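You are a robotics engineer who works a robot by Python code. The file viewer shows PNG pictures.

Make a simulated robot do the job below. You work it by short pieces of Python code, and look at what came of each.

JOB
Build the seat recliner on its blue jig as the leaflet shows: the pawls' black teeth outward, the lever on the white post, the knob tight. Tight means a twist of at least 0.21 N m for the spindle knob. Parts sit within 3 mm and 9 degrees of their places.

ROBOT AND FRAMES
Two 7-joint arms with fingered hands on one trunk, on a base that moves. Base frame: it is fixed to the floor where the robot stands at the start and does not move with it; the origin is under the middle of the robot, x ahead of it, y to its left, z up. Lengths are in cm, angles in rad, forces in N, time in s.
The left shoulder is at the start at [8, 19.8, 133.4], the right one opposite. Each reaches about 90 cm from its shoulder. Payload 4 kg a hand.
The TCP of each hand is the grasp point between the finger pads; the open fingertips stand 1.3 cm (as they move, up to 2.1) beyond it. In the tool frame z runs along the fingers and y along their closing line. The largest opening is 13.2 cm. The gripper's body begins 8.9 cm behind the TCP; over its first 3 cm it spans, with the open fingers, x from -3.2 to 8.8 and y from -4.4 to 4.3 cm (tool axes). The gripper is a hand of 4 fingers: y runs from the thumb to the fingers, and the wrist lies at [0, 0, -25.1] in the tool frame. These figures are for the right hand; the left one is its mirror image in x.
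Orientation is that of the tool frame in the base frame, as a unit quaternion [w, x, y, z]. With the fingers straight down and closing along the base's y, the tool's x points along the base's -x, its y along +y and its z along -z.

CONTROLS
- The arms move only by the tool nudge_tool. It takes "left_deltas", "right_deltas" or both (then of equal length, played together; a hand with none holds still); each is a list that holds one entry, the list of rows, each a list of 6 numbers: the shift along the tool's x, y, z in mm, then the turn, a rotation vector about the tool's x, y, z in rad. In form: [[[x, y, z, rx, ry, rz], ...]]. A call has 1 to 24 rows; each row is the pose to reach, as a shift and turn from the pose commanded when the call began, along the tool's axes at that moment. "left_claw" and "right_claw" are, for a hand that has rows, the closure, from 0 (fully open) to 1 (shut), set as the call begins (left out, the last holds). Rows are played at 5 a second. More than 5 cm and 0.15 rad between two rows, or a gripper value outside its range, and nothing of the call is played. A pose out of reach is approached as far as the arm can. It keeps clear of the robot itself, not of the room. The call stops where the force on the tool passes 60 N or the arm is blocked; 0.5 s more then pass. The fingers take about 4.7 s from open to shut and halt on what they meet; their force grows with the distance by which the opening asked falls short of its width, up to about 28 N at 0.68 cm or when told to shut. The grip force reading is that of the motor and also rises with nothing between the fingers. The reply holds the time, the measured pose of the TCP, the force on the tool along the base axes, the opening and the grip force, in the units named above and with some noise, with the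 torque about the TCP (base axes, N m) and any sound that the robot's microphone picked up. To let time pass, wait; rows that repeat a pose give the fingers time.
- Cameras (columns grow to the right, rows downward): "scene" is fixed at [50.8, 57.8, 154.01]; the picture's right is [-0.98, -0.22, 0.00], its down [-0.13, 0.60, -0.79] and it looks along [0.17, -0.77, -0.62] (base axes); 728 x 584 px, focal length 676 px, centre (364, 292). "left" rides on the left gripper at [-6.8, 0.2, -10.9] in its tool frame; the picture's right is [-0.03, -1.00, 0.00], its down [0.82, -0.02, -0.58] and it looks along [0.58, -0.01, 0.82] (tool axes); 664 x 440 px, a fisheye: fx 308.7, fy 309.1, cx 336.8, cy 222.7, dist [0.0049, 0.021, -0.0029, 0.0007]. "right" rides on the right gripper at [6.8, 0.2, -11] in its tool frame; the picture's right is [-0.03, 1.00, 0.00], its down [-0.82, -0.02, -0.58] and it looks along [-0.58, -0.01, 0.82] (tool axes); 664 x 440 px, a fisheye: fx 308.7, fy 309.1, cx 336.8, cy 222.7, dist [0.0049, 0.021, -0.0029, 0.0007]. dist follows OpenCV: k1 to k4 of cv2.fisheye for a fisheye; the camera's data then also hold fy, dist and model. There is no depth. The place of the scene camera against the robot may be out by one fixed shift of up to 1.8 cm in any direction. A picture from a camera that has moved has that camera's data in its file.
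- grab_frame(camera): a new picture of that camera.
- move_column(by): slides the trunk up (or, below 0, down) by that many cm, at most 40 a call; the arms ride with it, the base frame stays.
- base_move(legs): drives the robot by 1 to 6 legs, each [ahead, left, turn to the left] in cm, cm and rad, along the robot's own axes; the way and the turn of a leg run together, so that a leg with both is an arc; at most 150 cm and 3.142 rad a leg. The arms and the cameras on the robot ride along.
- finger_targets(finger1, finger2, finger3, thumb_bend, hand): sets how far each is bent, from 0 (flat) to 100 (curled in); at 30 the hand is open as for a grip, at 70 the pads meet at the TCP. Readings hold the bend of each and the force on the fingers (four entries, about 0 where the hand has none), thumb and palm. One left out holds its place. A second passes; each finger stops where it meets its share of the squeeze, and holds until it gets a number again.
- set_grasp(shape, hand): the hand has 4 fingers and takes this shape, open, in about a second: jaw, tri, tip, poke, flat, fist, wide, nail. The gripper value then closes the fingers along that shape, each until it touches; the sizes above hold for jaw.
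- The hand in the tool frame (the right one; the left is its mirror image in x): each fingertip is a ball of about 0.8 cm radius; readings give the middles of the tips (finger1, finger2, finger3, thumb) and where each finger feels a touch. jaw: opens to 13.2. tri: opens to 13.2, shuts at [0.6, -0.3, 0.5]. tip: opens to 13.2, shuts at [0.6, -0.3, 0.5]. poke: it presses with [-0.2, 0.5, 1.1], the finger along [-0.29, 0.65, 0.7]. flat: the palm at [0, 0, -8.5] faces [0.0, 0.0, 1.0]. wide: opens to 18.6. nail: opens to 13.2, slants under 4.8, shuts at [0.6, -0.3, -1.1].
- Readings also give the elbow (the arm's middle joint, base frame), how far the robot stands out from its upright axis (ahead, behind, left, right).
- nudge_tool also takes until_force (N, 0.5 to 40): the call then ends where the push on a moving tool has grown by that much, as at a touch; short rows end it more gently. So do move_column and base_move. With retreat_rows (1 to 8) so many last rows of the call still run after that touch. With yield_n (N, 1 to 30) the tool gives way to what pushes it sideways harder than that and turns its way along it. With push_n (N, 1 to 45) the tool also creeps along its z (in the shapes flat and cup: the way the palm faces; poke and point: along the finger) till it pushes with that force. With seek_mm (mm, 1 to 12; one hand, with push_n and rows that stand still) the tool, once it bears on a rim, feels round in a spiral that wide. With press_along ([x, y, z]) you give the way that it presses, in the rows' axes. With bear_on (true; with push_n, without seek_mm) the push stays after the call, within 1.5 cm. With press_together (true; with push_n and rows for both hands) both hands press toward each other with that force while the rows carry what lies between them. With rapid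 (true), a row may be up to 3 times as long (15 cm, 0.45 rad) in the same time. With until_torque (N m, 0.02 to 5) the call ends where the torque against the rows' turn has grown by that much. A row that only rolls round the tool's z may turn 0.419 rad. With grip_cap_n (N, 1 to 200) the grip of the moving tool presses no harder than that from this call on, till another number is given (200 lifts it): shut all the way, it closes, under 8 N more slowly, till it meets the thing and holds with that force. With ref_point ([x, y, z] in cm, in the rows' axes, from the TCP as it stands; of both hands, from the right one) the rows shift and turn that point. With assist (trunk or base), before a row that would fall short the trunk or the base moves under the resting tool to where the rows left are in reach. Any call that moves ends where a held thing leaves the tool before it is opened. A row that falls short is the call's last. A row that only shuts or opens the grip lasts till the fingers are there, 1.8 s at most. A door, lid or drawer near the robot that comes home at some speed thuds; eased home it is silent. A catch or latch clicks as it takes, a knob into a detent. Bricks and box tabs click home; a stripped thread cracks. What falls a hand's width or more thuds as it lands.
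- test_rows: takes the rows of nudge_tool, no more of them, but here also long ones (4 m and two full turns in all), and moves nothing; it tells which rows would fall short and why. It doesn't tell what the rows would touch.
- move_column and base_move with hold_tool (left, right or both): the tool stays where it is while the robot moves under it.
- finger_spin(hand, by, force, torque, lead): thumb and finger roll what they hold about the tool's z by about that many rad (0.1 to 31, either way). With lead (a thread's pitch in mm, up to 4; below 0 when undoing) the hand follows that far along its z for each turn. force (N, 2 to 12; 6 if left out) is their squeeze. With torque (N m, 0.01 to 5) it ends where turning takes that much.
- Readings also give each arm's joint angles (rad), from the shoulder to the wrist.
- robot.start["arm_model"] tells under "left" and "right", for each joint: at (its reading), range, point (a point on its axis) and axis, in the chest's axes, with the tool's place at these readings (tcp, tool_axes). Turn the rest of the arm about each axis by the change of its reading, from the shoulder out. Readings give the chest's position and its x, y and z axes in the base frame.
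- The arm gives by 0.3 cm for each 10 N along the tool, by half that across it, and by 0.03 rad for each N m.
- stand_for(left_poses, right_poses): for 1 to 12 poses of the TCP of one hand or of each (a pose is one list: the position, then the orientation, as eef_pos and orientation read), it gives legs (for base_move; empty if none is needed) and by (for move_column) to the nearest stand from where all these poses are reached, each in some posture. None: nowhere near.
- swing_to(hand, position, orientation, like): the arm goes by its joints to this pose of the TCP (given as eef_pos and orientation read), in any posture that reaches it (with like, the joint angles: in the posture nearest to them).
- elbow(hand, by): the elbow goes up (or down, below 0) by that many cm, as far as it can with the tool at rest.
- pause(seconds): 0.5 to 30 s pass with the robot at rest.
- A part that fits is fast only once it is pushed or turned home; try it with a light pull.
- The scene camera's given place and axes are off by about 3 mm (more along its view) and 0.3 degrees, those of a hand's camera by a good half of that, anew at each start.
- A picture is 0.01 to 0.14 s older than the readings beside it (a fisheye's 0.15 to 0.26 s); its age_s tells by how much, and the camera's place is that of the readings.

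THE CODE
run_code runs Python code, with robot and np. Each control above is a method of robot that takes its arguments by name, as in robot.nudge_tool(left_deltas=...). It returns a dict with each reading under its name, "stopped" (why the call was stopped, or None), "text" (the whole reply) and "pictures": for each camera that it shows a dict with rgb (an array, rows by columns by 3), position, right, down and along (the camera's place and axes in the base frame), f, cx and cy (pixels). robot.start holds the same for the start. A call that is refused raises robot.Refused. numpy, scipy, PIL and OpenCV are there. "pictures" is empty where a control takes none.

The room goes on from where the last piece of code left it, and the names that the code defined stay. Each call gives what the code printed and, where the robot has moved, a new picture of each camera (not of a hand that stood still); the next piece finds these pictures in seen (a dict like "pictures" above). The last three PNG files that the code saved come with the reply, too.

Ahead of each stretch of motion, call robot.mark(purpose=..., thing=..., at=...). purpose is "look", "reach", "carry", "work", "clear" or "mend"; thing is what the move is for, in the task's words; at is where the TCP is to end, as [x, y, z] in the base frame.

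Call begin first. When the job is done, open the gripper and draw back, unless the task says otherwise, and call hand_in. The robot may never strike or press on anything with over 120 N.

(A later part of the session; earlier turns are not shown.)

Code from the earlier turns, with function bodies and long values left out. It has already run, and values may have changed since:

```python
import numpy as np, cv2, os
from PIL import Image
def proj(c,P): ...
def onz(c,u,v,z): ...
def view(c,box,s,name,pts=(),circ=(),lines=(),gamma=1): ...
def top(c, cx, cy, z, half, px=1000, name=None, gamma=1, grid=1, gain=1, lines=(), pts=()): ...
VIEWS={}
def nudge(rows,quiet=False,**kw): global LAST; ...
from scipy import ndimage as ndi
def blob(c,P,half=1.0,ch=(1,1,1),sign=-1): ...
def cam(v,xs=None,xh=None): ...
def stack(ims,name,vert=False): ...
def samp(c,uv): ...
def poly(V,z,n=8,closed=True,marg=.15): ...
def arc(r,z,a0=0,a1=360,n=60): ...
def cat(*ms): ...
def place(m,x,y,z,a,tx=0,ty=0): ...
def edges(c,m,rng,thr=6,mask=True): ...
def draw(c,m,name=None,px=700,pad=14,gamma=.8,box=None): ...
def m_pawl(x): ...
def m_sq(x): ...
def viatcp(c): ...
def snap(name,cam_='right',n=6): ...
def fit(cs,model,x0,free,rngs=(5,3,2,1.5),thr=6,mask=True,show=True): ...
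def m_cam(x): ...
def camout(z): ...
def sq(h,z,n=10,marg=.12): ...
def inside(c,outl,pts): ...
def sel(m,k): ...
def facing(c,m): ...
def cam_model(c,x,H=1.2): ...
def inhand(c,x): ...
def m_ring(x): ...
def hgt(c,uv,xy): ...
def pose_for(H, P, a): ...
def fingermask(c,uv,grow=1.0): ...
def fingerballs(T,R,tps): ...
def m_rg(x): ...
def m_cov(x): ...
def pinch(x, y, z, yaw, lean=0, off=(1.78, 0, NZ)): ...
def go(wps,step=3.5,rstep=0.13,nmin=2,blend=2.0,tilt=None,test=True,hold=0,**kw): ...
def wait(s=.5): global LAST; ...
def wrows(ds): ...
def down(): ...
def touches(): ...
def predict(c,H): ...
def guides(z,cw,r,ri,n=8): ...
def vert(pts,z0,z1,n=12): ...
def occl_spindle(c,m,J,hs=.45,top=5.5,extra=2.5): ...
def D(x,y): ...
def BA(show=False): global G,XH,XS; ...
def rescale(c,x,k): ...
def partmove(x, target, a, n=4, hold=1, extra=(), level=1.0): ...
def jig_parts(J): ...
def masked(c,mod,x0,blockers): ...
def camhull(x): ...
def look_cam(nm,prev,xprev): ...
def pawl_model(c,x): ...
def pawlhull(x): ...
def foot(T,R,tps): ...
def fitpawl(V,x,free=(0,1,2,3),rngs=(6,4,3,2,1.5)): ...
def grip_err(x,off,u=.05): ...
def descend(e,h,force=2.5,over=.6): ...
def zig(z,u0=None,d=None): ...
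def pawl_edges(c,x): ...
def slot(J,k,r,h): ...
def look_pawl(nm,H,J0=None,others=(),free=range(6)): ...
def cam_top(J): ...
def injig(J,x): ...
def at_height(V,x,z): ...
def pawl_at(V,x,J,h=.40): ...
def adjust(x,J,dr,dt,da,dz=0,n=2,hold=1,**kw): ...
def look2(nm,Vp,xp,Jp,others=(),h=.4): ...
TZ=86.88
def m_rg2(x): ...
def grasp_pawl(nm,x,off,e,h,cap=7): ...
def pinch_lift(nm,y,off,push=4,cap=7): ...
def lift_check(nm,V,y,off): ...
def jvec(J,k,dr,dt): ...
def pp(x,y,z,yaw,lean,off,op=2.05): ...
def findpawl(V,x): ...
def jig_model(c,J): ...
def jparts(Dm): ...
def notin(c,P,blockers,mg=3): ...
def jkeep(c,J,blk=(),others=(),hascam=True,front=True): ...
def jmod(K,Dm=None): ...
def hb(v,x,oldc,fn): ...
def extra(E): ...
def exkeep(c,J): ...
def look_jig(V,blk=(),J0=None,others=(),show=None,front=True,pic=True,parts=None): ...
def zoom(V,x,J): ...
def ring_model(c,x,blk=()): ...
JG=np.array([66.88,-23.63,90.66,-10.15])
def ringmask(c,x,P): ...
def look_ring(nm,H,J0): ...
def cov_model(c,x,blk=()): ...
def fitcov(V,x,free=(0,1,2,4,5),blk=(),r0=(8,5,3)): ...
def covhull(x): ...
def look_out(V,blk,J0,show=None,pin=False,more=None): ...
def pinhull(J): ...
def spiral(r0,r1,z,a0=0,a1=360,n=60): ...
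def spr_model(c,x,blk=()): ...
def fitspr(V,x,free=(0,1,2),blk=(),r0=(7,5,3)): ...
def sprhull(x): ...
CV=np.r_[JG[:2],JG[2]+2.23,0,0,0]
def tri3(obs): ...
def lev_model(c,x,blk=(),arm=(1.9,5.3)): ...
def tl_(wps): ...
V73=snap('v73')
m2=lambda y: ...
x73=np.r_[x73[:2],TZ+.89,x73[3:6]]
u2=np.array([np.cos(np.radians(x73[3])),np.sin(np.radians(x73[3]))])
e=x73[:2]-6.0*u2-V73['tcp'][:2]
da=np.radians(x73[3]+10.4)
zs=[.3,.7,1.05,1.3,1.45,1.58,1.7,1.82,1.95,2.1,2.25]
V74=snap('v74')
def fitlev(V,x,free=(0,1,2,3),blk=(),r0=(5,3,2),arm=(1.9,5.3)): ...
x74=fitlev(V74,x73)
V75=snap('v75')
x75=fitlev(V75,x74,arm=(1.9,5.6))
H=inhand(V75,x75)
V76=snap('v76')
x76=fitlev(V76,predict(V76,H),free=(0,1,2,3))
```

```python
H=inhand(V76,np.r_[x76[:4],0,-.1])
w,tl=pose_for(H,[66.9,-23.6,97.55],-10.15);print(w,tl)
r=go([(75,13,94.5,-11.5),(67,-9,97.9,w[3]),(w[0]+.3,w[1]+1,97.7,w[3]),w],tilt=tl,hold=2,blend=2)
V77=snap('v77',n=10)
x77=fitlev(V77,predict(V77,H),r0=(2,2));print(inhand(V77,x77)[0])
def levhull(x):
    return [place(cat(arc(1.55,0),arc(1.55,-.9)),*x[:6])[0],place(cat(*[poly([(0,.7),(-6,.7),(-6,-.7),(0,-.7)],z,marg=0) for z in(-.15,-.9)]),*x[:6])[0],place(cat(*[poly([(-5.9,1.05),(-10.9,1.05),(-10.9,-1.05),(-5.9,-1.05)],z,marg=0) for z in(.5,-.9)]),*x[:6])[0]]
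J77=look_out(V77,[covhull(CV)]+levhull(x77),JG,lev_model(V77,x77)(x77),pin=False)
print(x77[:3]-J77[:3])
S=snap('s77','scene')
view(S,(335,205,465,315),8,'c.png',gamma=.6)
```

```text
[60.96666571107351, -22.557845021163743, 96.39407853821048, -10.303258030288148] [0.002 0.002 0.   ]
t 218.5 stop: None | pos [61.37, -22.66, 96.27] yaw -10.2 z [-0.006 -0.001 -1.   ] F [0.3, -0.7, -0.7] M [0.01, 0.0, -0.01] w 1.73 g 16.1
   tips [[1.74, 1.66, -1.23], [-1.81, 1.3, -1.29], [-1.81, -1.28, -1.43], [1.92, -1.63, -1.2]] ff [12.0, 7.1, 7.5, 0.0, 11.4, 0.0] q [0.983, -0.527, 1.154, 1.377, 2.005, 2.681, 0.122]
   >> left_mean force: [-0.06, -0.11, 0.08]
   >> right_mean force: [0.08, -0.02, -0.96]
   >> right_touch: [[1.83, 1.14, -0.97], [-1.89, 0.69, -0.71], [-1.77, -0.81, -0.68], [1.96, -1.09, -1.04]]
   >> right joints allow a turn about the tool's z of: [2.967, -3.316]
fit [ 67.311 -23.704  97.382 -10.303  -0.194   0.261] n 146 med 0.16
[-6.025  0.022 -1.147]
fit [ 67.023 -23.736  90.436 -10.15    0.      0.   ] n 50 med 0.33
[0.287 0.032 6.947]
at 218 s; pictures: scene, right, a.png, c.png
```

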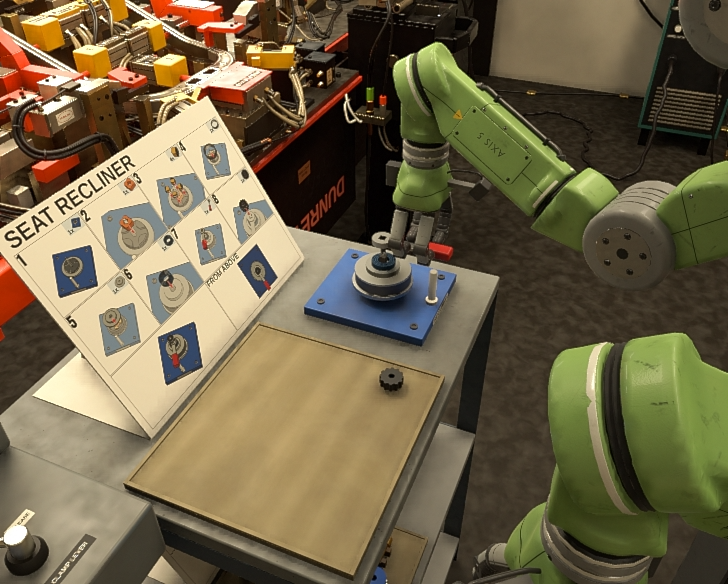

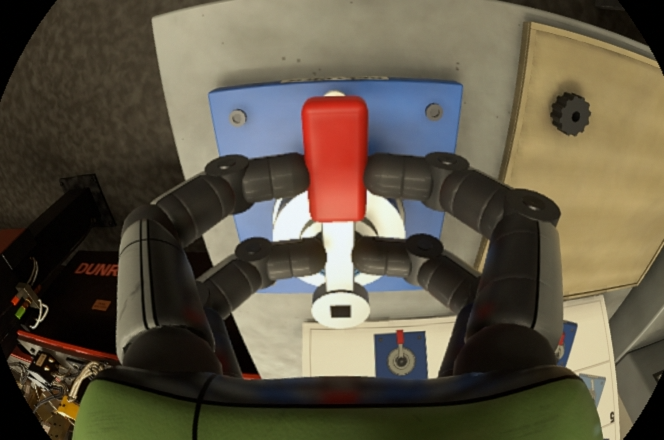

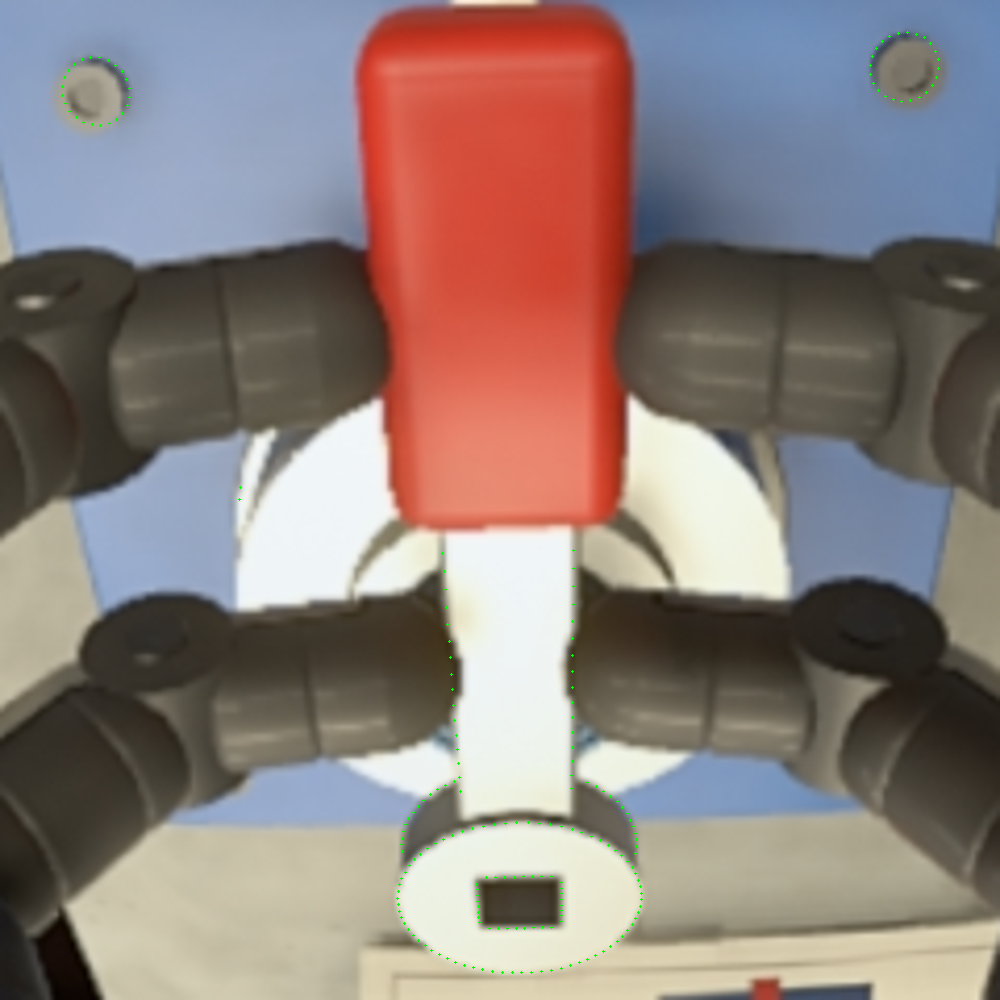

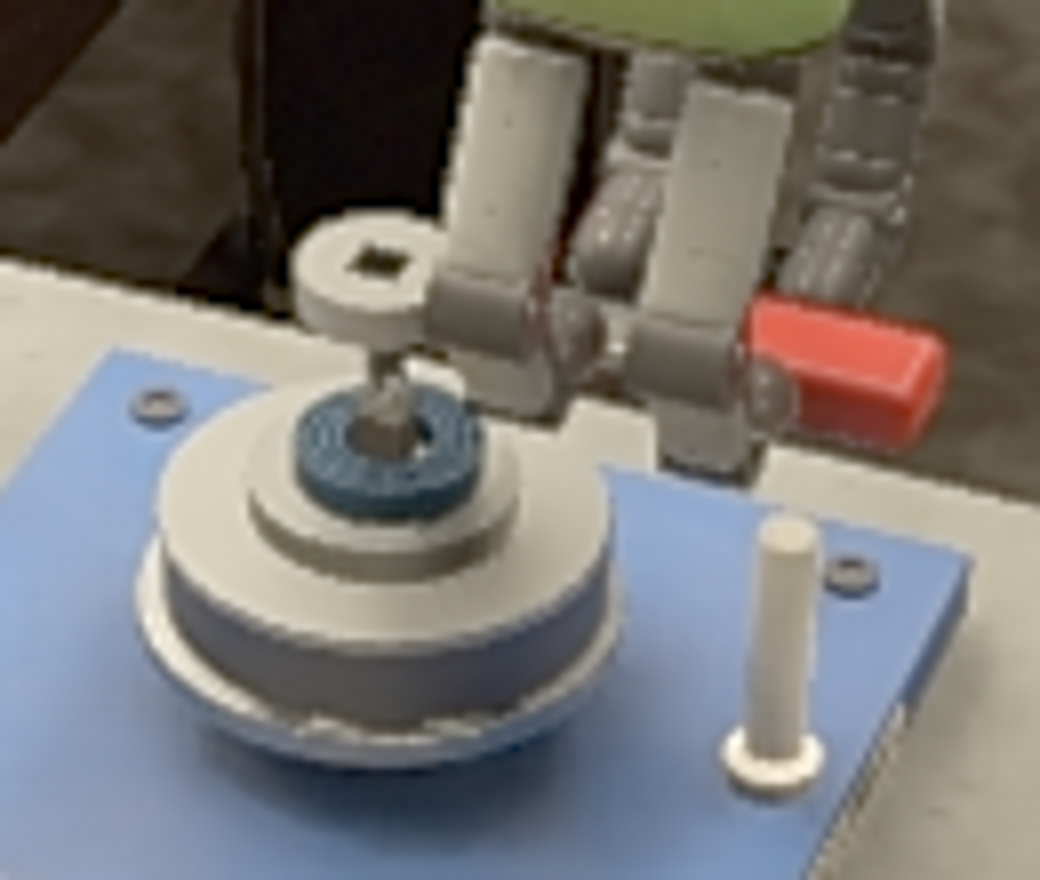

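```python
S=snap('s77','scene',n=16);S72=cam('s72')
def stackmodel(c,x,blk=()):
    # cover, spring and pin about one axis; x at the hub's top
    m=cov_model(c,x,blk)(np.r_[0,0,0,0,0,0.]);m=sel(m,np.hypot(*m[0][:,:2].T)>1);m=sel(m,notin(c,place(m,*x)[0],[sprhull(x+[0,0,.8,0,0,0])],1))
    return lambda y:place(m,*y)
def scn(c,x,parts,free=(0,1),rngs=(2,2,1.5,1)):
    return fit([c],lambda y:place(parts,*y),x,free,rngs=rngs,thr=4)
vd=np.degrees(np.arctan2(*(S['position']-JG[:3])[[1,0]]));rt=np.array([np.cos(np.radians(vd-90)),np.sin(np.radians(vd-90))]);print(vd,rt)
COVS=cat(arc(4.34,-.81,vd+70,vd+290,60),arc(4.35,-1.12,vd-70,vd+70,40),arc(2.62,0,vd-75,vd+75,30),arc(2.62,-.81,vd-70,vd+70,30))
cS=scn(S72,np.r_[66.6,-23.9,92.9,0,0,0],COVS)
sS=scn(S72,np.r_[cS[:2],93.7,-60,0,0],cat(spiral(1.745,1.995,0,vd+60+100,350,24),spiral(1.745,1.995,0,15,vd+60-100,10),spiral(1.745,1.995,-.78,vd+60-80,vd+60+80,24)))
HEADS=cat(arc(1.523,0,vd+140,vd+275,30),arc(1.523,-.89,vd-85,vd-20,16),sq(.52,0,n=4))
lS=scn(S,np.r_[cS[:2]+[.3,0],97.45,-10,0,0],HEADS)
print('along',(lS[:2]-cS[:2])@rt,(lS[:2]-sS[:2])@rt)
a=draw(S72,cat(place(COVS,*cS),place(arc(.4,3.1),*cS)),px=750,pad=6,box=(345,222,421,298));b=draw(S,cat(place(HEADS,*lS)),px=750,box=(345,222,421,298));stack([a,b],'a.png')
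blk=levhull(x77);x=np.r_[66.9,-23.65,92.85,0,0,0]
x=fit([V77],stackmodel(V77,x,blk),x,[0,1],rngs=(5,3,2));c77=fit([V77],stackmodel(V77,x,blk),x,[0,1,2],rngs=(3,2,1.5))
lt=np.array([-rt[1],rt[0]]);print('hand',(x77[:2]-c77[:2])@rt,(x77[:2]-c77[:2])@lt,x77[2]-c77[2],(x77[:2]-J77[:2])@lt)
draw(V77,stackmodel(V77,c77,blk)(c77),'b.png',px=900)
```

```text
101.0910329543561 [0.981 0.192]
fit [ 66.666 -23.824  92.9     0.      0.      0.   ] n 150 med 0.31
fit [ 66.711 -23.754  93.7   -60.      0.      0.   ] n 58 med 0.33
fit [ 66.898 -23.908  97.45  -10.      0.      0.   ] n 62 med 0.13
along 0.2120383341120589 0.15384830188719095
fit [ 67.08  -23.725  92.85    0.      0.      0.   ] n 41 med 0.39
fit [ 67.155 -23.751  92.689   0.      0.      0.   ] n 41 med 0.18
hand 0.16144206991939253 0.01568462953558677 4.6932692529678945 -0.02399405923710279
at 218 s; pictures: a.png, b.png
```

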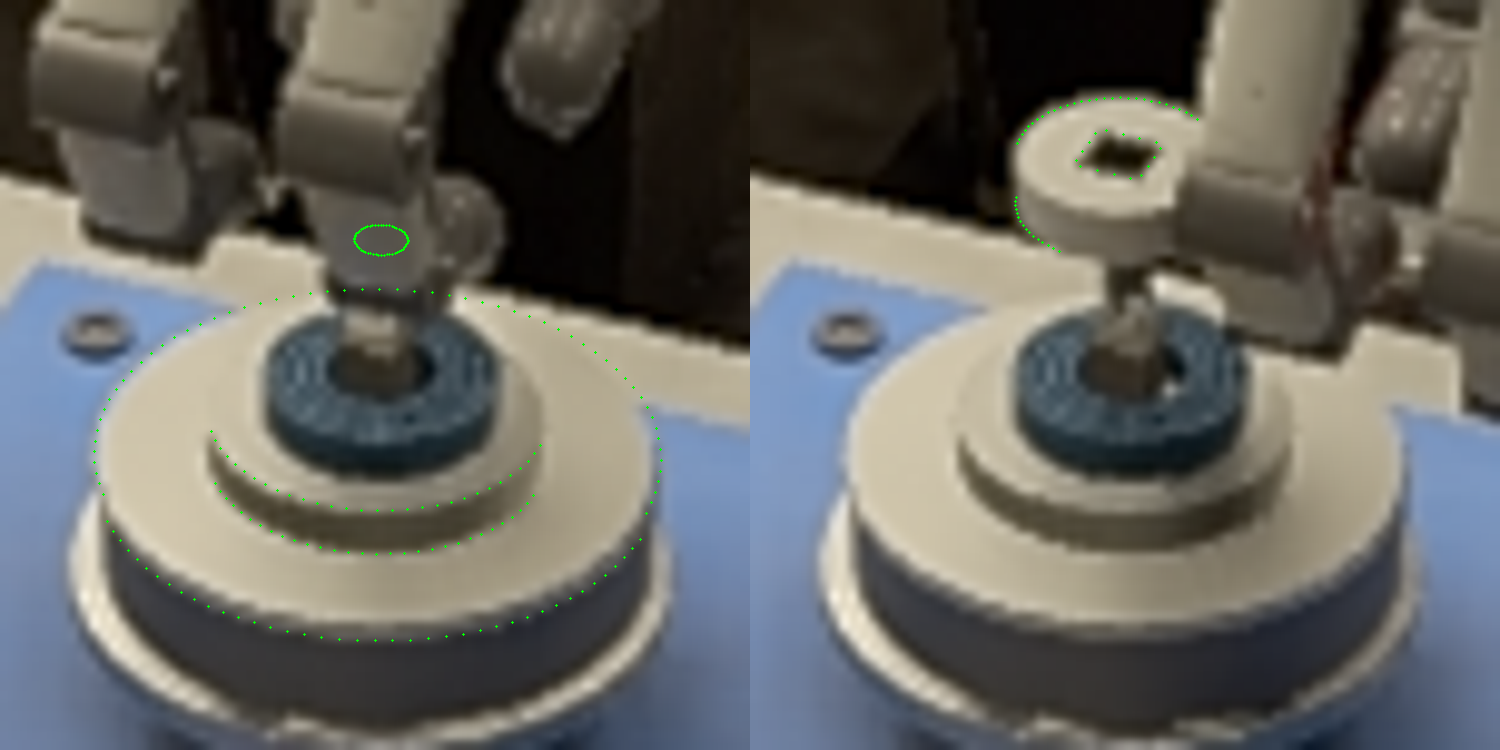

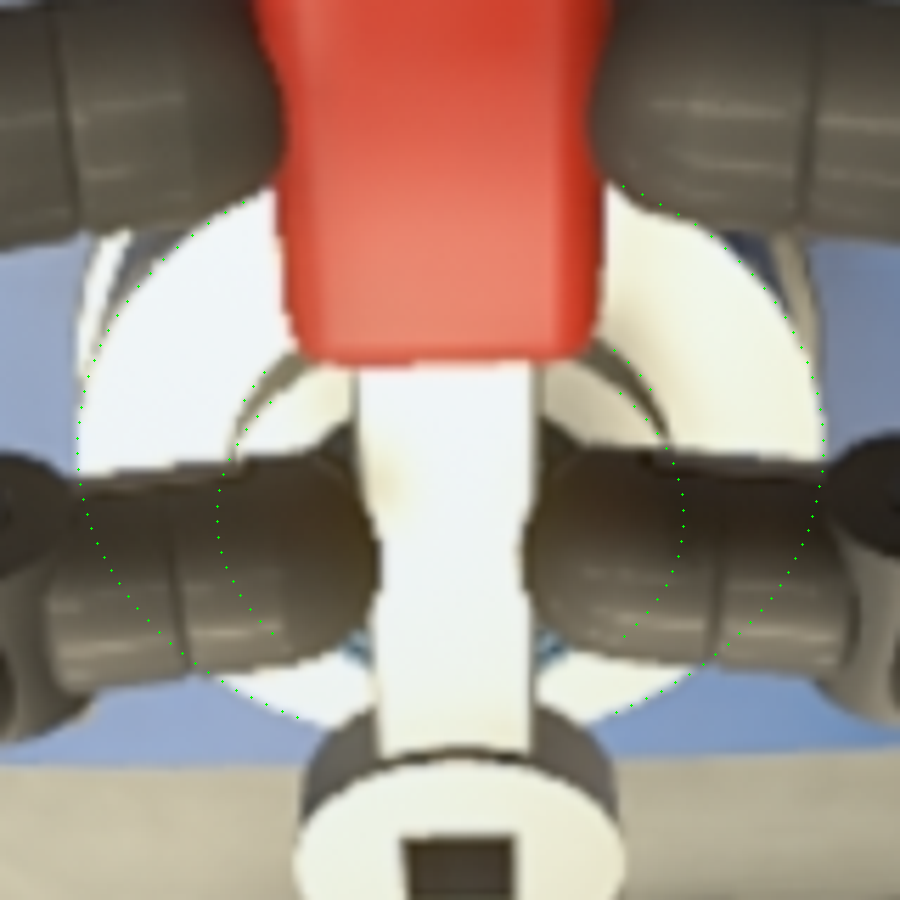

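```python
zs=[.1,.3,.55,.85,1.2,1.55,1.8,1.95,1.95,1.95]
r=nudge(wrows([(-.185*min(1,(i+1)/1.5),-.05*min(1,(i+1)/1.5),-z) for i,z in enumerate(zs)]),until_force=3)
def levcheck(n):
    V=snap('v'+n,n=10);S=snap('s'+n,'scene',n=12)
    xl=predict(V,H);pinh=place(cat(arc(.45,5.4),arc(.45,max(3.9,xl[2]-90.5))),*np.r_[xl[:2],90.5,0])[0]
    xl=fitlev(V,xl,r0=(2,2),blk=[pinh]);print('inhand',inhand(V,xl)[0])
    blk=levhull(xl);x=np.r_[xl[:2],92.75,0,0,0]
    x=fit([V],stackmodel(V,x,blk),x,[0,1],rngs=(5,3,2),show=False);c=fit([V],stackmodel(V,x,blk),x,[0,1,2],rngs=(3,2,1.5))
    l=scn(S,np.r_[cS[:2]+[.05,-.13],xl[2]+.07,-10,0,0],cat(arc(1.523,0,vd+205,vd+275,20),arc(1.523,0,vd-80,vd-10,14),arc(1.523,-.89,vd-85,vd-20,16)))
    print('lever-cover',xl[:3]-c[:3],'lat',(xl[:2]-c[:2])@[.176,.984],'scene along',(l[:2]-cS[:2])@rt)
    a=view(V,(290,265,390,365),7.5,'a.png',gamma=.8);b=view(S,(355,228,415,288),12.5,'a.png',gamma=.7);stack([a,b],'a.png')
    return V,S,xl,c
V78,S78,x78,c78=levcheck('78')
```

```text
t 220.2 stop: stopped in row 6 (right hand): the force on the tool changed by as much as was asked; the commanded pose now lies on the row's line, as far along as the tool got | pos [60.92, -22.62, 95.39] yaw -10.2 z [-0.008 -0.001 -1.   ] F [1.7, -0.1, -1.1] M [0.0, 0.01, -0.03] w 1.71 g 16.7
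   tips [[1.74, 1.66, -1.23], [-1.81, 1.3, -1.29], [-1.81, -1.28, -1.43], [1.92, -1.63, -1.2]] ff [11.3, 7.2, 7.5, 0.0, 11.1, 0.1] q [0.99, -0.548, 1.148, 1.37, 2.07, 2.602, 0.182]
   >> right_touch: [[1.86, 1.13, -1.04], [-1.94, 0.71, -0.73], [-1.83, -0.57, -0.69], [2.04, -1.06, -1.01]]
   >> right joints allow a turn about the tool's z of: [2.967, -3.316]
   >> stopped in row 6 (right hand): the force on the tool changed by as much as was asked; the commanded pose now lies on the row's line, as far along as the tool got
fit [ 66.838 -23.662  96.54  -10.332  -0.184   0.375] n 115 med 0.19
inhand [-6.     0.021 -1.197]
fit [ 67.    -23.642  92.805   0.      0.      0.   ] n 44 med 0.11
fit [ 66.567 -23.798  96.61  -10.      0.      0.   ] n 50 med 0.08
lever-cover [-0.162 -0.02   3.736] lat -0.04792428348810759 scene along -0.09147404081832482
at 220 s; pictures: scene, right, a.png
```

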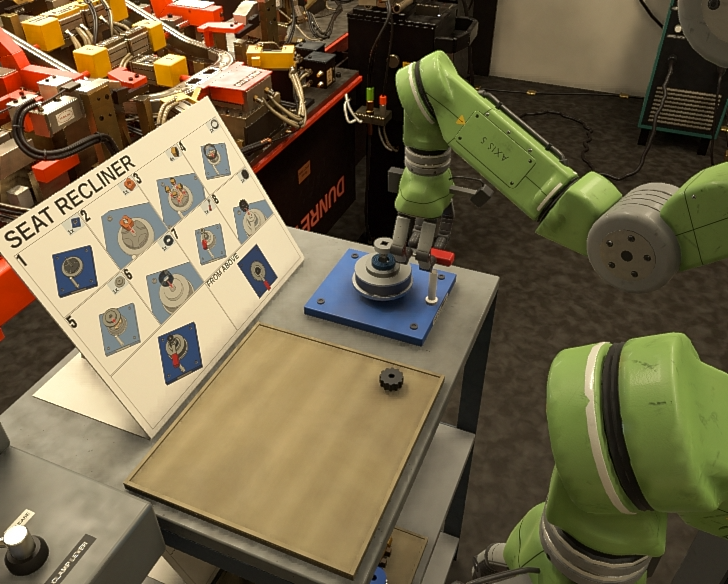

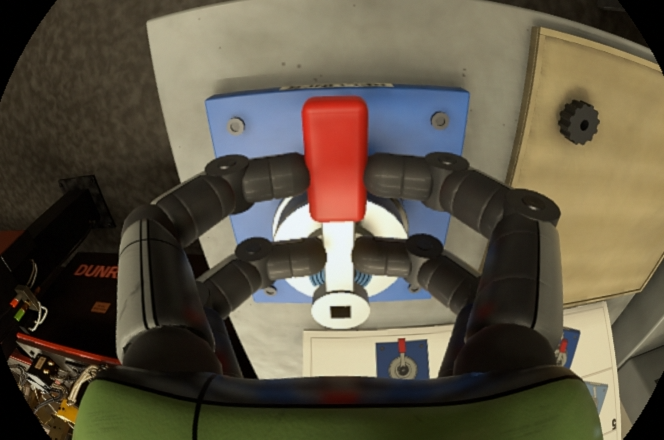

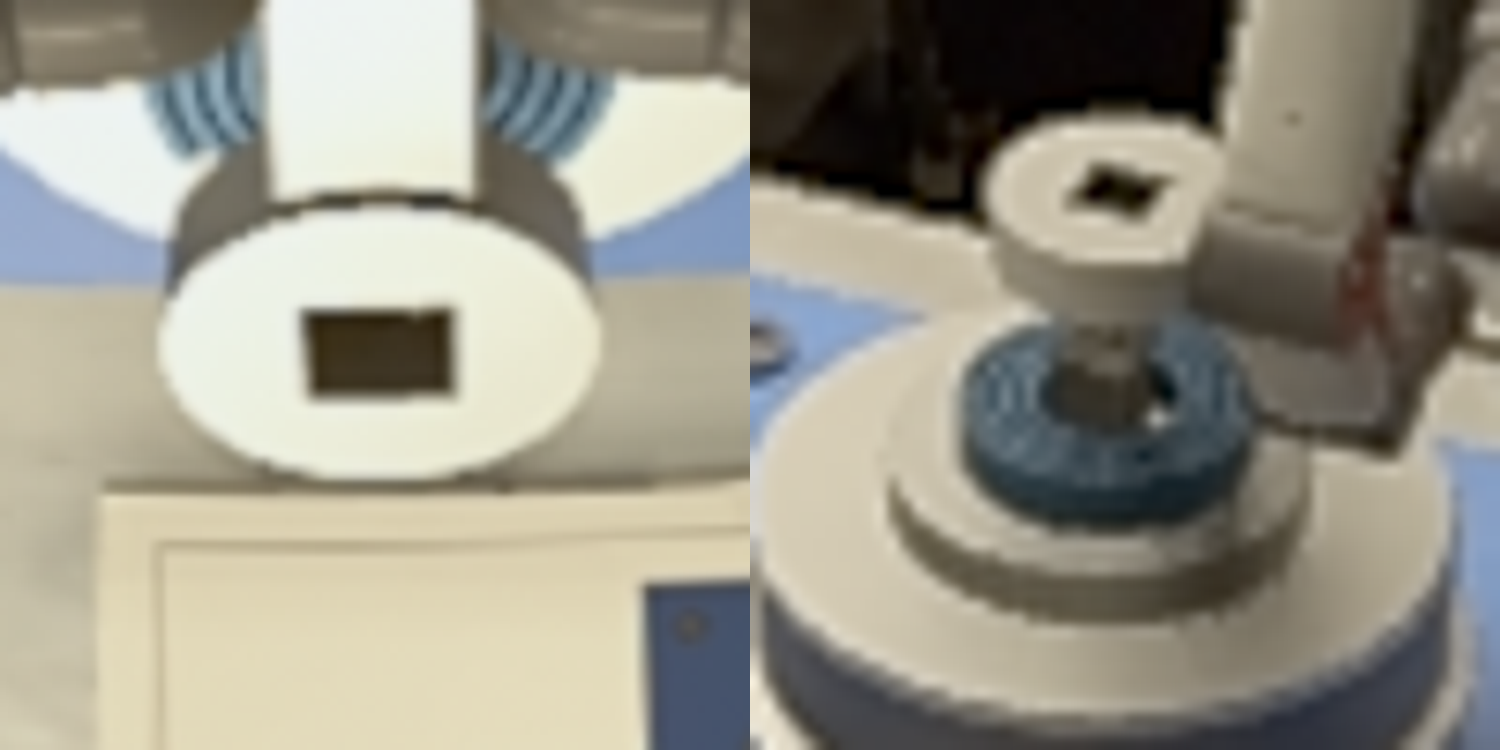

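```python
zs=[.03,.15,.4,.7,.92,1.02,1.02,1.02]
r=nudge(wrows([(.14,.025,-z) for i,z in enumerate(zs)]),until_force=4)
V79,S79,x79,c79=levcheck('79')
```

```text
t 222.0 stop: None | pos [60.95, -22.6, 94.53] yaw -10.2 z [-0.006 -0.001 -1.   ] F [0.6, 0.6, 0.0] M [-0.01, -0.03, 0.0] w 1.71 g 16.4
   tips [[1.74, 1.66, -1.23], [-1.81, 1.3, -1.29], [-1.81, -1.28, -1.43], [1.92, -1.63, -1.2]] ff [11.5, 7.4, 7.5, 0.0, 11.2, 0.0] q [0.99, -0.529, 1.1, 1.386, 2.1, 2.569, 0.209]
   >> left_mean force: [-0.19, 0.19, -0.09]
   >> right_mean force: [0.58, 0.16, -0.84]
   >> right_touch: [[1.77, 0.99, -1.04], [-1.95, 0.65, -0.67], [-1.78, -0.71, -0.73], [2.02, -1.06, -1.0]]
   >> right joints allow a turn about the tool's z of: [2.967, -3.491]
fit [ 66.825 -23.634  95.711 -10.261  -0.194   0.261] n 117 med 0.15
inhand [-5.959  0.021 -1.215]
fit [ 67.034 -23.615  92.872   0.      0.      0.   ] n 41 med 0.12
fit [ 66.524 -23.665  95.781 -10.      0.      0.   ] n 50 med 0.11
lever-cover [-0.208 -0.019  2.838] lat -0.05547892784525297 scene along -0.10851435047224453
at 222 s; pictures: scene, right, a.png
```

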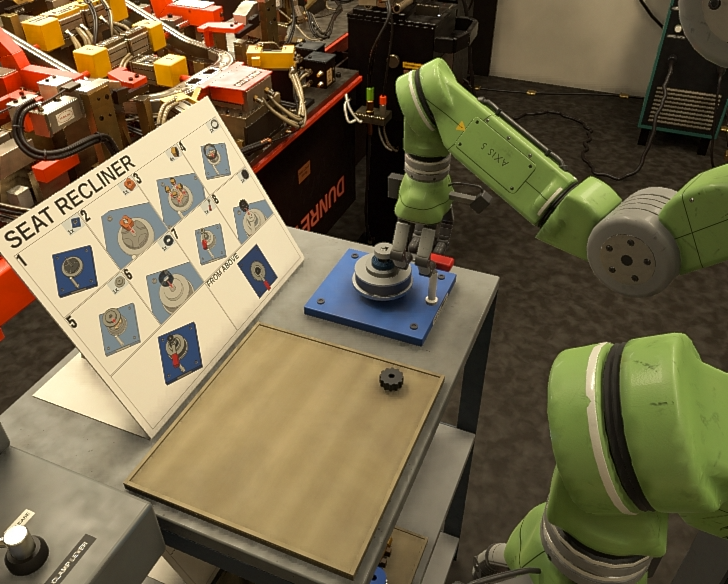

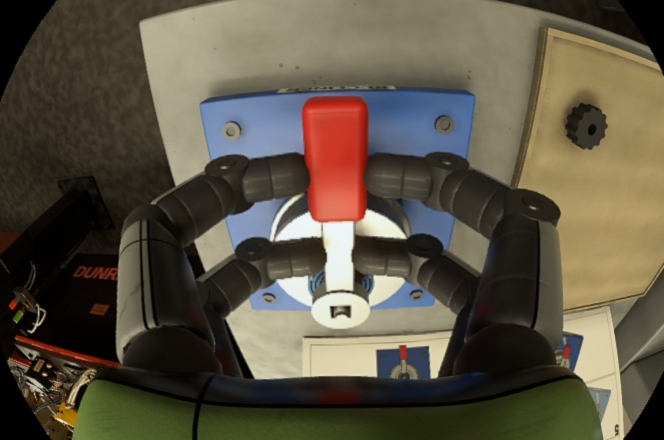

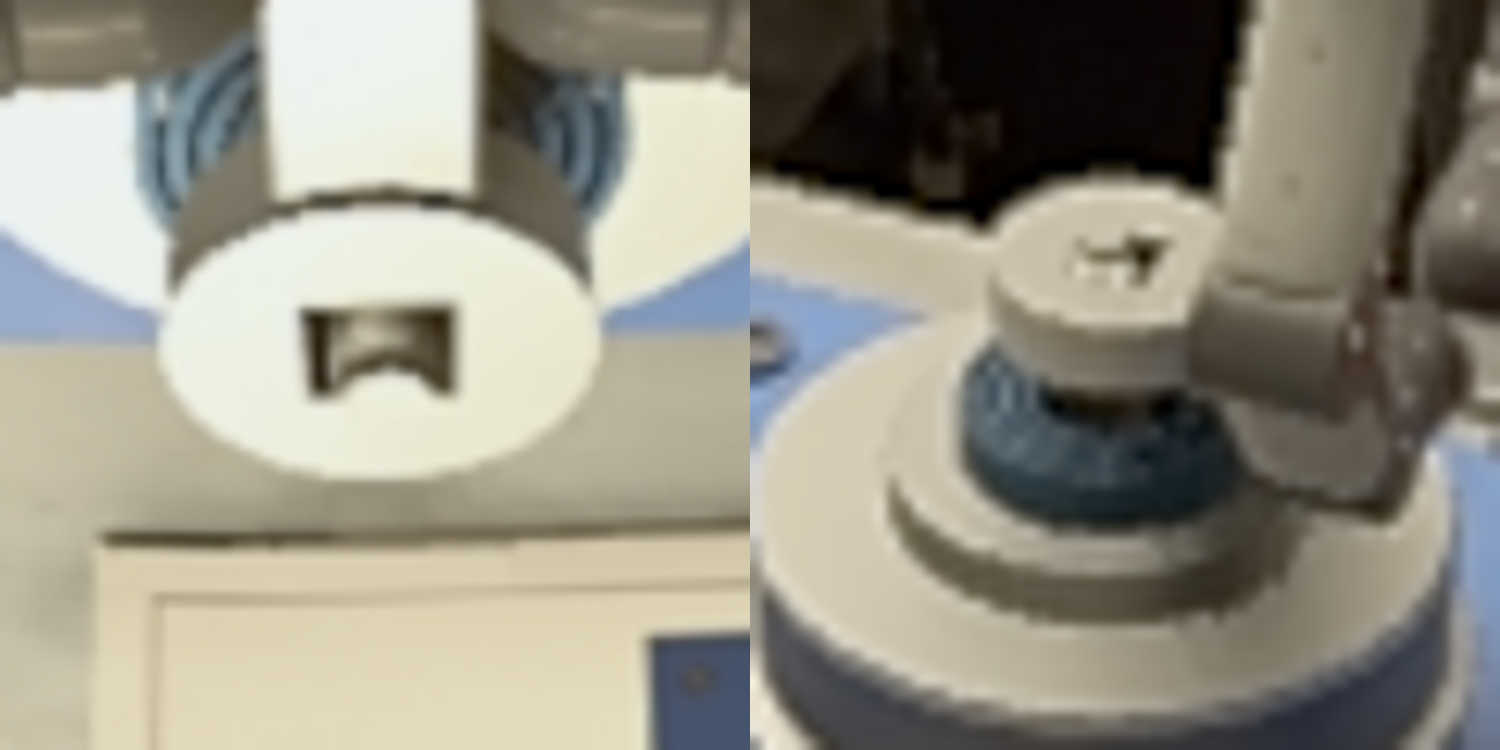

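```python
zs=[.02,.08,.18,.3,.42,.55,.7,.85,1.0,1.12,1.24,1.36,1.48,1.6,1.72]
r=nudge(wrows([(.15+.04*min(z,1),.035,-z) for i,z in enumerate(zs)]),until_force=4)
V80,S80,x80,c80=levcheck('80')
view(S80,(335,215,465,315),8,'c.png',gamma=.6)
```

```text
t 225.0 stop: stopped in row 12 (right hand): the force on the tool changed by as much as was asked; the commanded pose now lies on the row's line, as far along as the tool got | pos [61.12, -22.64, 93.44] yaw -10.3 z [-0.006 -0.001 -1.   ] F [0.4, 0.8, -1.3] M [0.02, -0.04, 0.0] w 1.71 g 16.0
   tips [[1.74, 1.66, -1.23], [-1.81, 1.3, -1.29], [-1.81, -1.28, -1.43], [1.92, -1.63, -1.2]] ff [11.6, 7.5, 7.7, 0.0, 11.3, 0.1] q [0.986, -0.503, 1.047, 1.395, 2.131, 2.529, 0.244]
   >> right_touch: [[1.78, 1.12, -1.0], [-1.88, 0.68, -0.69], [-1.83, -0.65, -0.65], [2.01, -1.0, -1.02]]
   >> right joints allow a turn about the tool's z of: [2.967, -3.491]
   >> stopped in row 12 (right hand): the force on the tool changed by as much as was asked; the commanded pose now lies on the row's line, as far along as the tool got
fit [ 66.98  -23.681  94.63  -10.073  -0.194   0.261] n 98 med 0.19
inhand [-5.945  0.023 -1.224]
fit [ 67.018 -23.661  92.863   0.      0.      0.   ] n 41 med 0.10
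fit [ 66.863 -23.803  94.7   -10.      0.      0.   ] n 46 med 0.40
lever-cover [-0.038 -0.02   1.767] lat -0.026232456711705848 scene along 0.19768429720506325
at 225 s; pictures: scene, right, a.png, c.png
```

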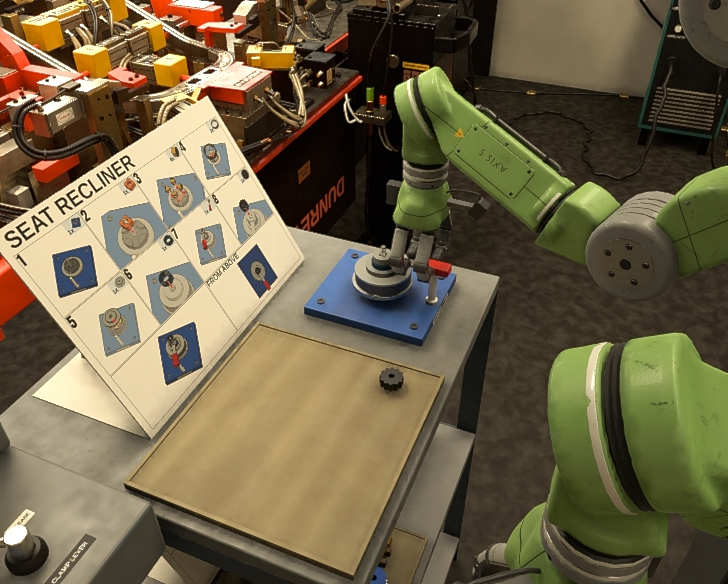

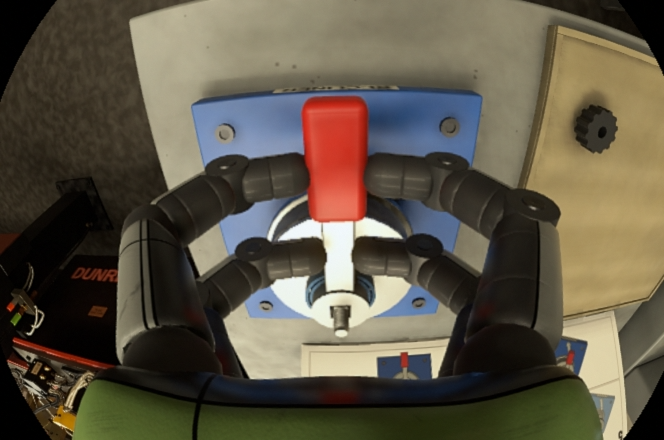

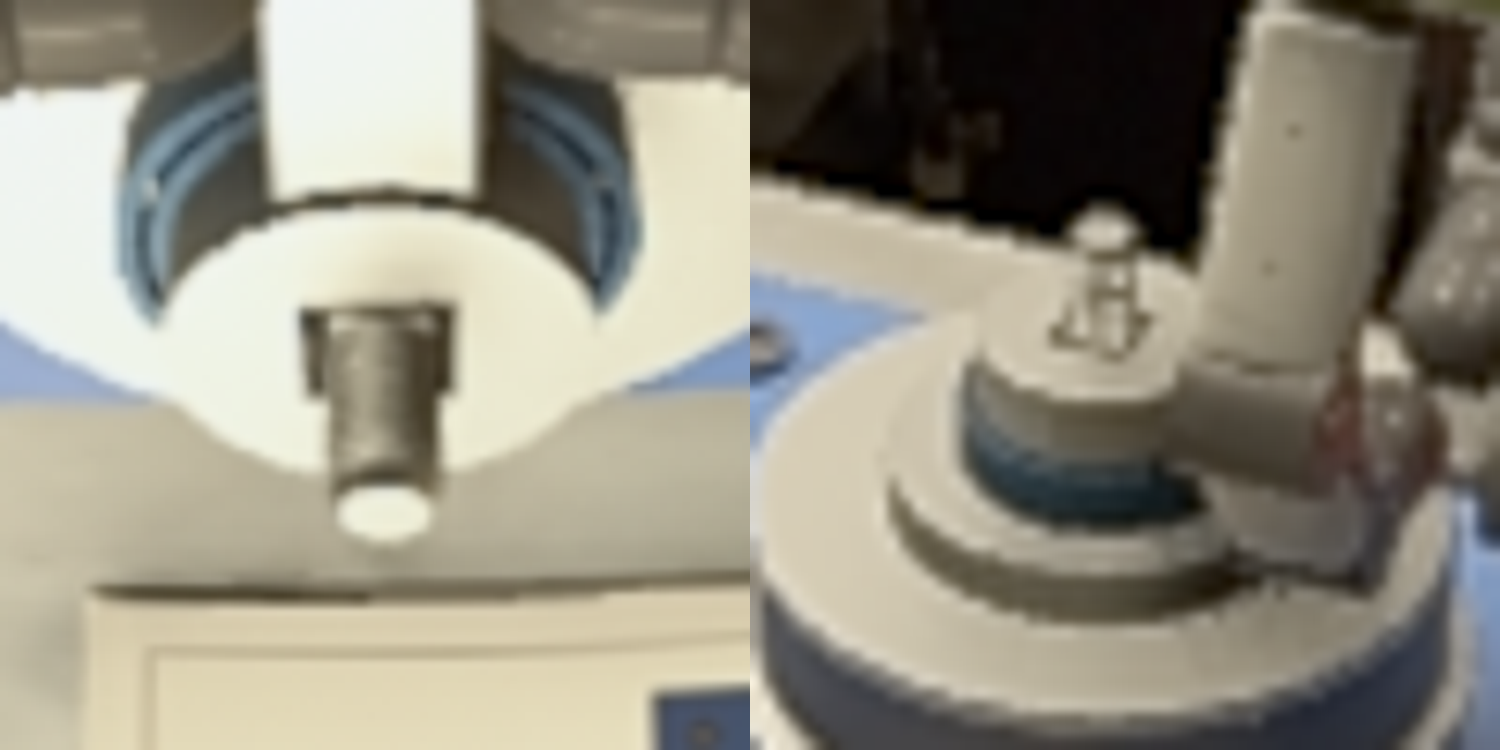

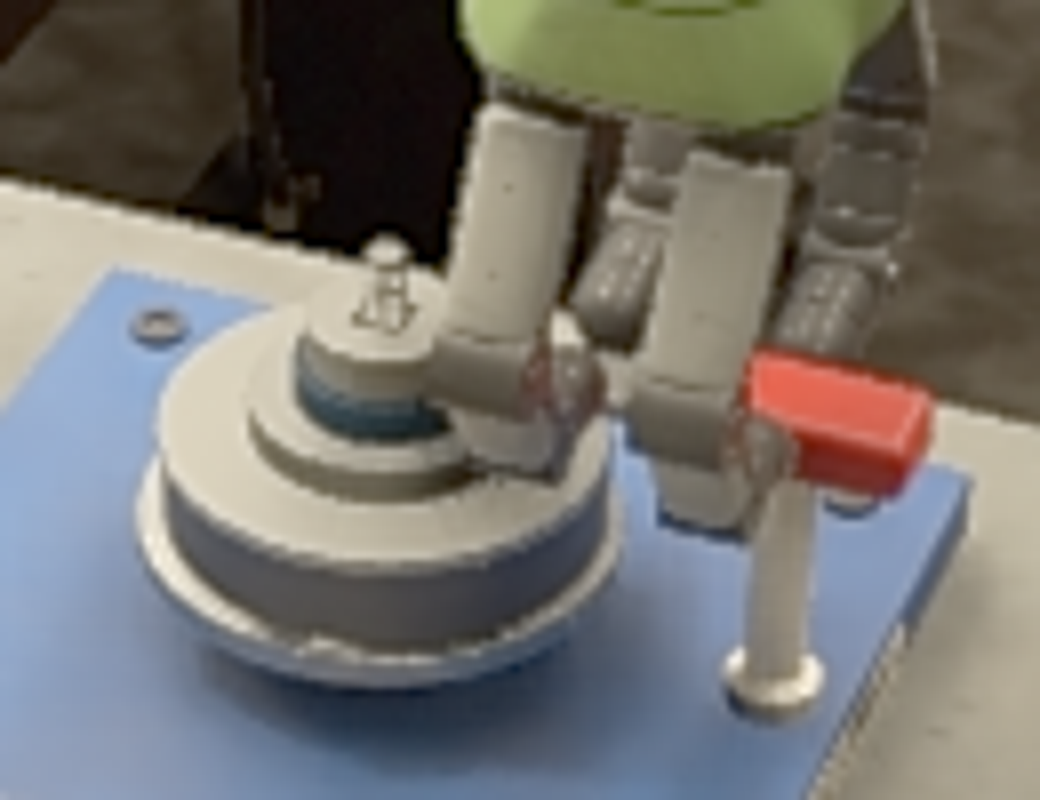

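```python
best=[]
for n in VIEWS:
    c=cam(n);P=np.array([61.7,-4.7,88]);uv=proj(c,P)
    if 30<uv[0]<634 and 30<uv[1]<360 and fingermask(c,uv[None])[0]: best.append((round(float(np.linalg.norm(P-c['position'])),1),n,uv.round(),(c['position']-P).round(1)))
best.sort(key=lambda b:b[0])
for b in best[:24]:print(b)
W=Image.new('RGB',(1500,1000))
for i,n in enumerate([b[1] for b in best[:3]]+['v80','v71','s80']):
    c=cam(n);u,v=proj(c,np.array([61.7,-4.7,88]));h=int(3.2*c['f']/np.linalg.norm(c['position']-[61.7,-4.7,88]))
    W.paste(view(c,(int(u)-h,int(v)-h,int(u)+h,int(v)+h),250/h,'a.png',gamma=.45),(500*(i%3),500*(i//3)))
W.save('a.png')
```

```text
(9.8, 'v29b', array([498., 105.]), array([ 1. , -6.7,  7.1]))
(10.0, 'v29a', array([490., 102.]), array([ 0.9, -6.8,  7.4]))
(11.0, 'v22', array([202., 111.]), array([-4.6,  2.1,  9.8]))
(11.1, 'v21', array([200., 117.]), array([-4.8,  2.1,  9.8]))
(11.1, 'v29c', array([476.,  72.]), array([ 1. , -6.6,  8.8]))
(11.5, 'v28', array([474.,  71.]), array([ 1. , -6.9,  9.2]))
(12.1, 'v23', array([219., 103.]), array([-4.5,  2. , 11.1]))
(13.1, 'v20', array([218.,  96.]), array([-4.6,  2.3, 12. ]))
(22.5, 'v47', array([631., 123.]), array([ -5.7, -16.9,  13.7]))
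(22.7, 'v46', array([630., 121.]), array([ -5.6, -17. ,  13.9]))
(23.0, 'v54', array([630.,  50.]), array([ -1.4, -17.4,  15. ]))
(23.2, 'v63', array([631.,  50.]), array([ -1.2, -17.6,  15. ]))
(23.4, 'v71', array([620.,  45.]), array([ -1.4, -17.3,  15.8]))
(23.6, 'v2', array([215.,  82.]), array([-6.8,  6.1, 21.7]))
(24.2, 'v53', array([609.,  44.]), array([ -1.3, -17.4,  16.8]))
(24.3, 'v53b', array([610.,  45.]), array([ -1.3, -17.5,  16.8]))
(24.4, 'v69', array([606.,  42.]), array([ -1.3, -17.3,  17.2]))
(24.5, 'v45', array([598., 111.]), array([ -6. , -16.9,  16.8]))
(24.5, 'v70', array([604.,  42.]), array([ -1.4, -17.3,  17.2]))
(24.5, 'v80', array([595., 126.]), array([ -7.1, -16.5,  16.7]))
(24.6, 'v52', array([606.,  46.]), array([ -1.4, -17.5,  17.2]))
(25.3, 'v61', array([595.,  46.]), array([ -1.3, -17.5,  18.2]))
(25.3, 'v62', array([595.,  46.]), array([ -1.3, -17.5,  18.2]))
(25.3, 'v79', array([584., 123.]), array([ -7.3, -16.5,  17.8]))
at 225 s; pictures: a.png
```

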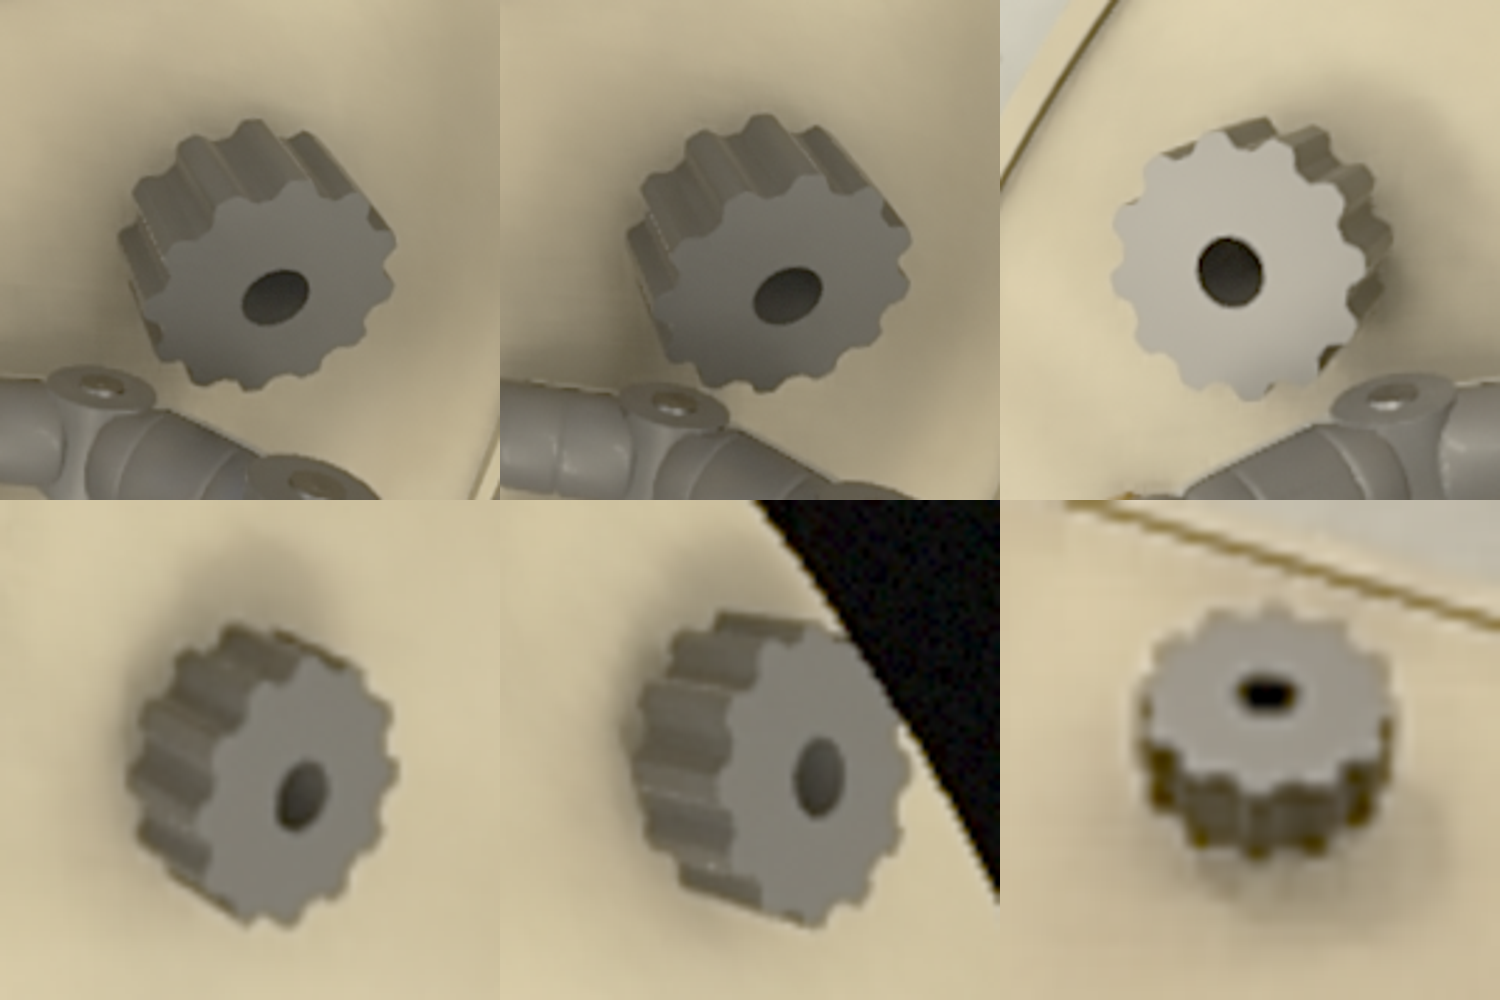

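```python
obs=[]
for n in['v29b','v22','v28','v20','v80']:
    c=cam(n);uv,P,A=blob(c,[61.7,-4.7,88.6],half=.8);obs.append((c,*uv));print(n,P,np.sqrt(A/np.pi))
KP,res=tri3(obs);print(KP,res)
stack([top(cam(n),KP[0],KP[1],KP[2],3.3,700,gamma=.45) for n in('v22','v29b')],'a.png')
c=cam('v22');Pk=onz(c,*obs[1][1:],KP[2])
th=np.radians(np.arange(0,360,1.));rr=np.arange(1.2,1.95,.01)
prof=samp(c,proj(c,Pk+np.stack([rr[None]*np.cos(th)[:,None],rr[None]*np.sin(th)[:,None],0*rr[None]*th[:,None]],-1)))
g=np.linalg.norm(ndi.gaussian_filter1d(prof,2,axis=1,order=1),axis=2);re=rr[g.argmax(1)]
F=np.fft.rfft(re)/180;print(np.abs(F[:26]).round(3),np.degrees(-np.angle(F[12]))/12)
print(np.median(re.reshape(12,30),0).round(2))
```

```text
v29b [61.679 -4.445 88.6  ] 0.4393801838618454
v22 [61.797 -4.685 88.6  ] 0.4369829524382571
v28 [61.719 -4.469 88.6  ] 0.43552366316529906
v20 [61.61  -4.454 88.6  ] 0.4226905950159782
v80 [62.004 -4.428 88.6  ] 0.41692808593925174
[61.737 -4.567 88.713] [array([-1.2,  0.5]), array([2.3, 1.4]), array([-0.2, -0.1]), array([-4.9,  1.8]), array([ 0.2, -2.9])]
[3.106 0.028 0.032 0.023 0.011 0.02  0.012 0.009 0.016 0.018 0.018 0.02  0.105 0.008 0.005 0.005 0.005 0.007 0.007 0.01  0.013 0.013 0.01  0.01  0.015 0.008] 6.916538997713855
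[1.57 1.6  1.62 1.63 1.63 1.63 1.63 1.63 1.63 1.63 1.63 1.62 1.61 1.58 1.54 1.51 1.47 1.45 1.44 1.43 1.43 1.43 1.43 1.43 1.43 1.44 1.45 1.47 1.51 1.54]
at 225 s; pictures: a.png
```

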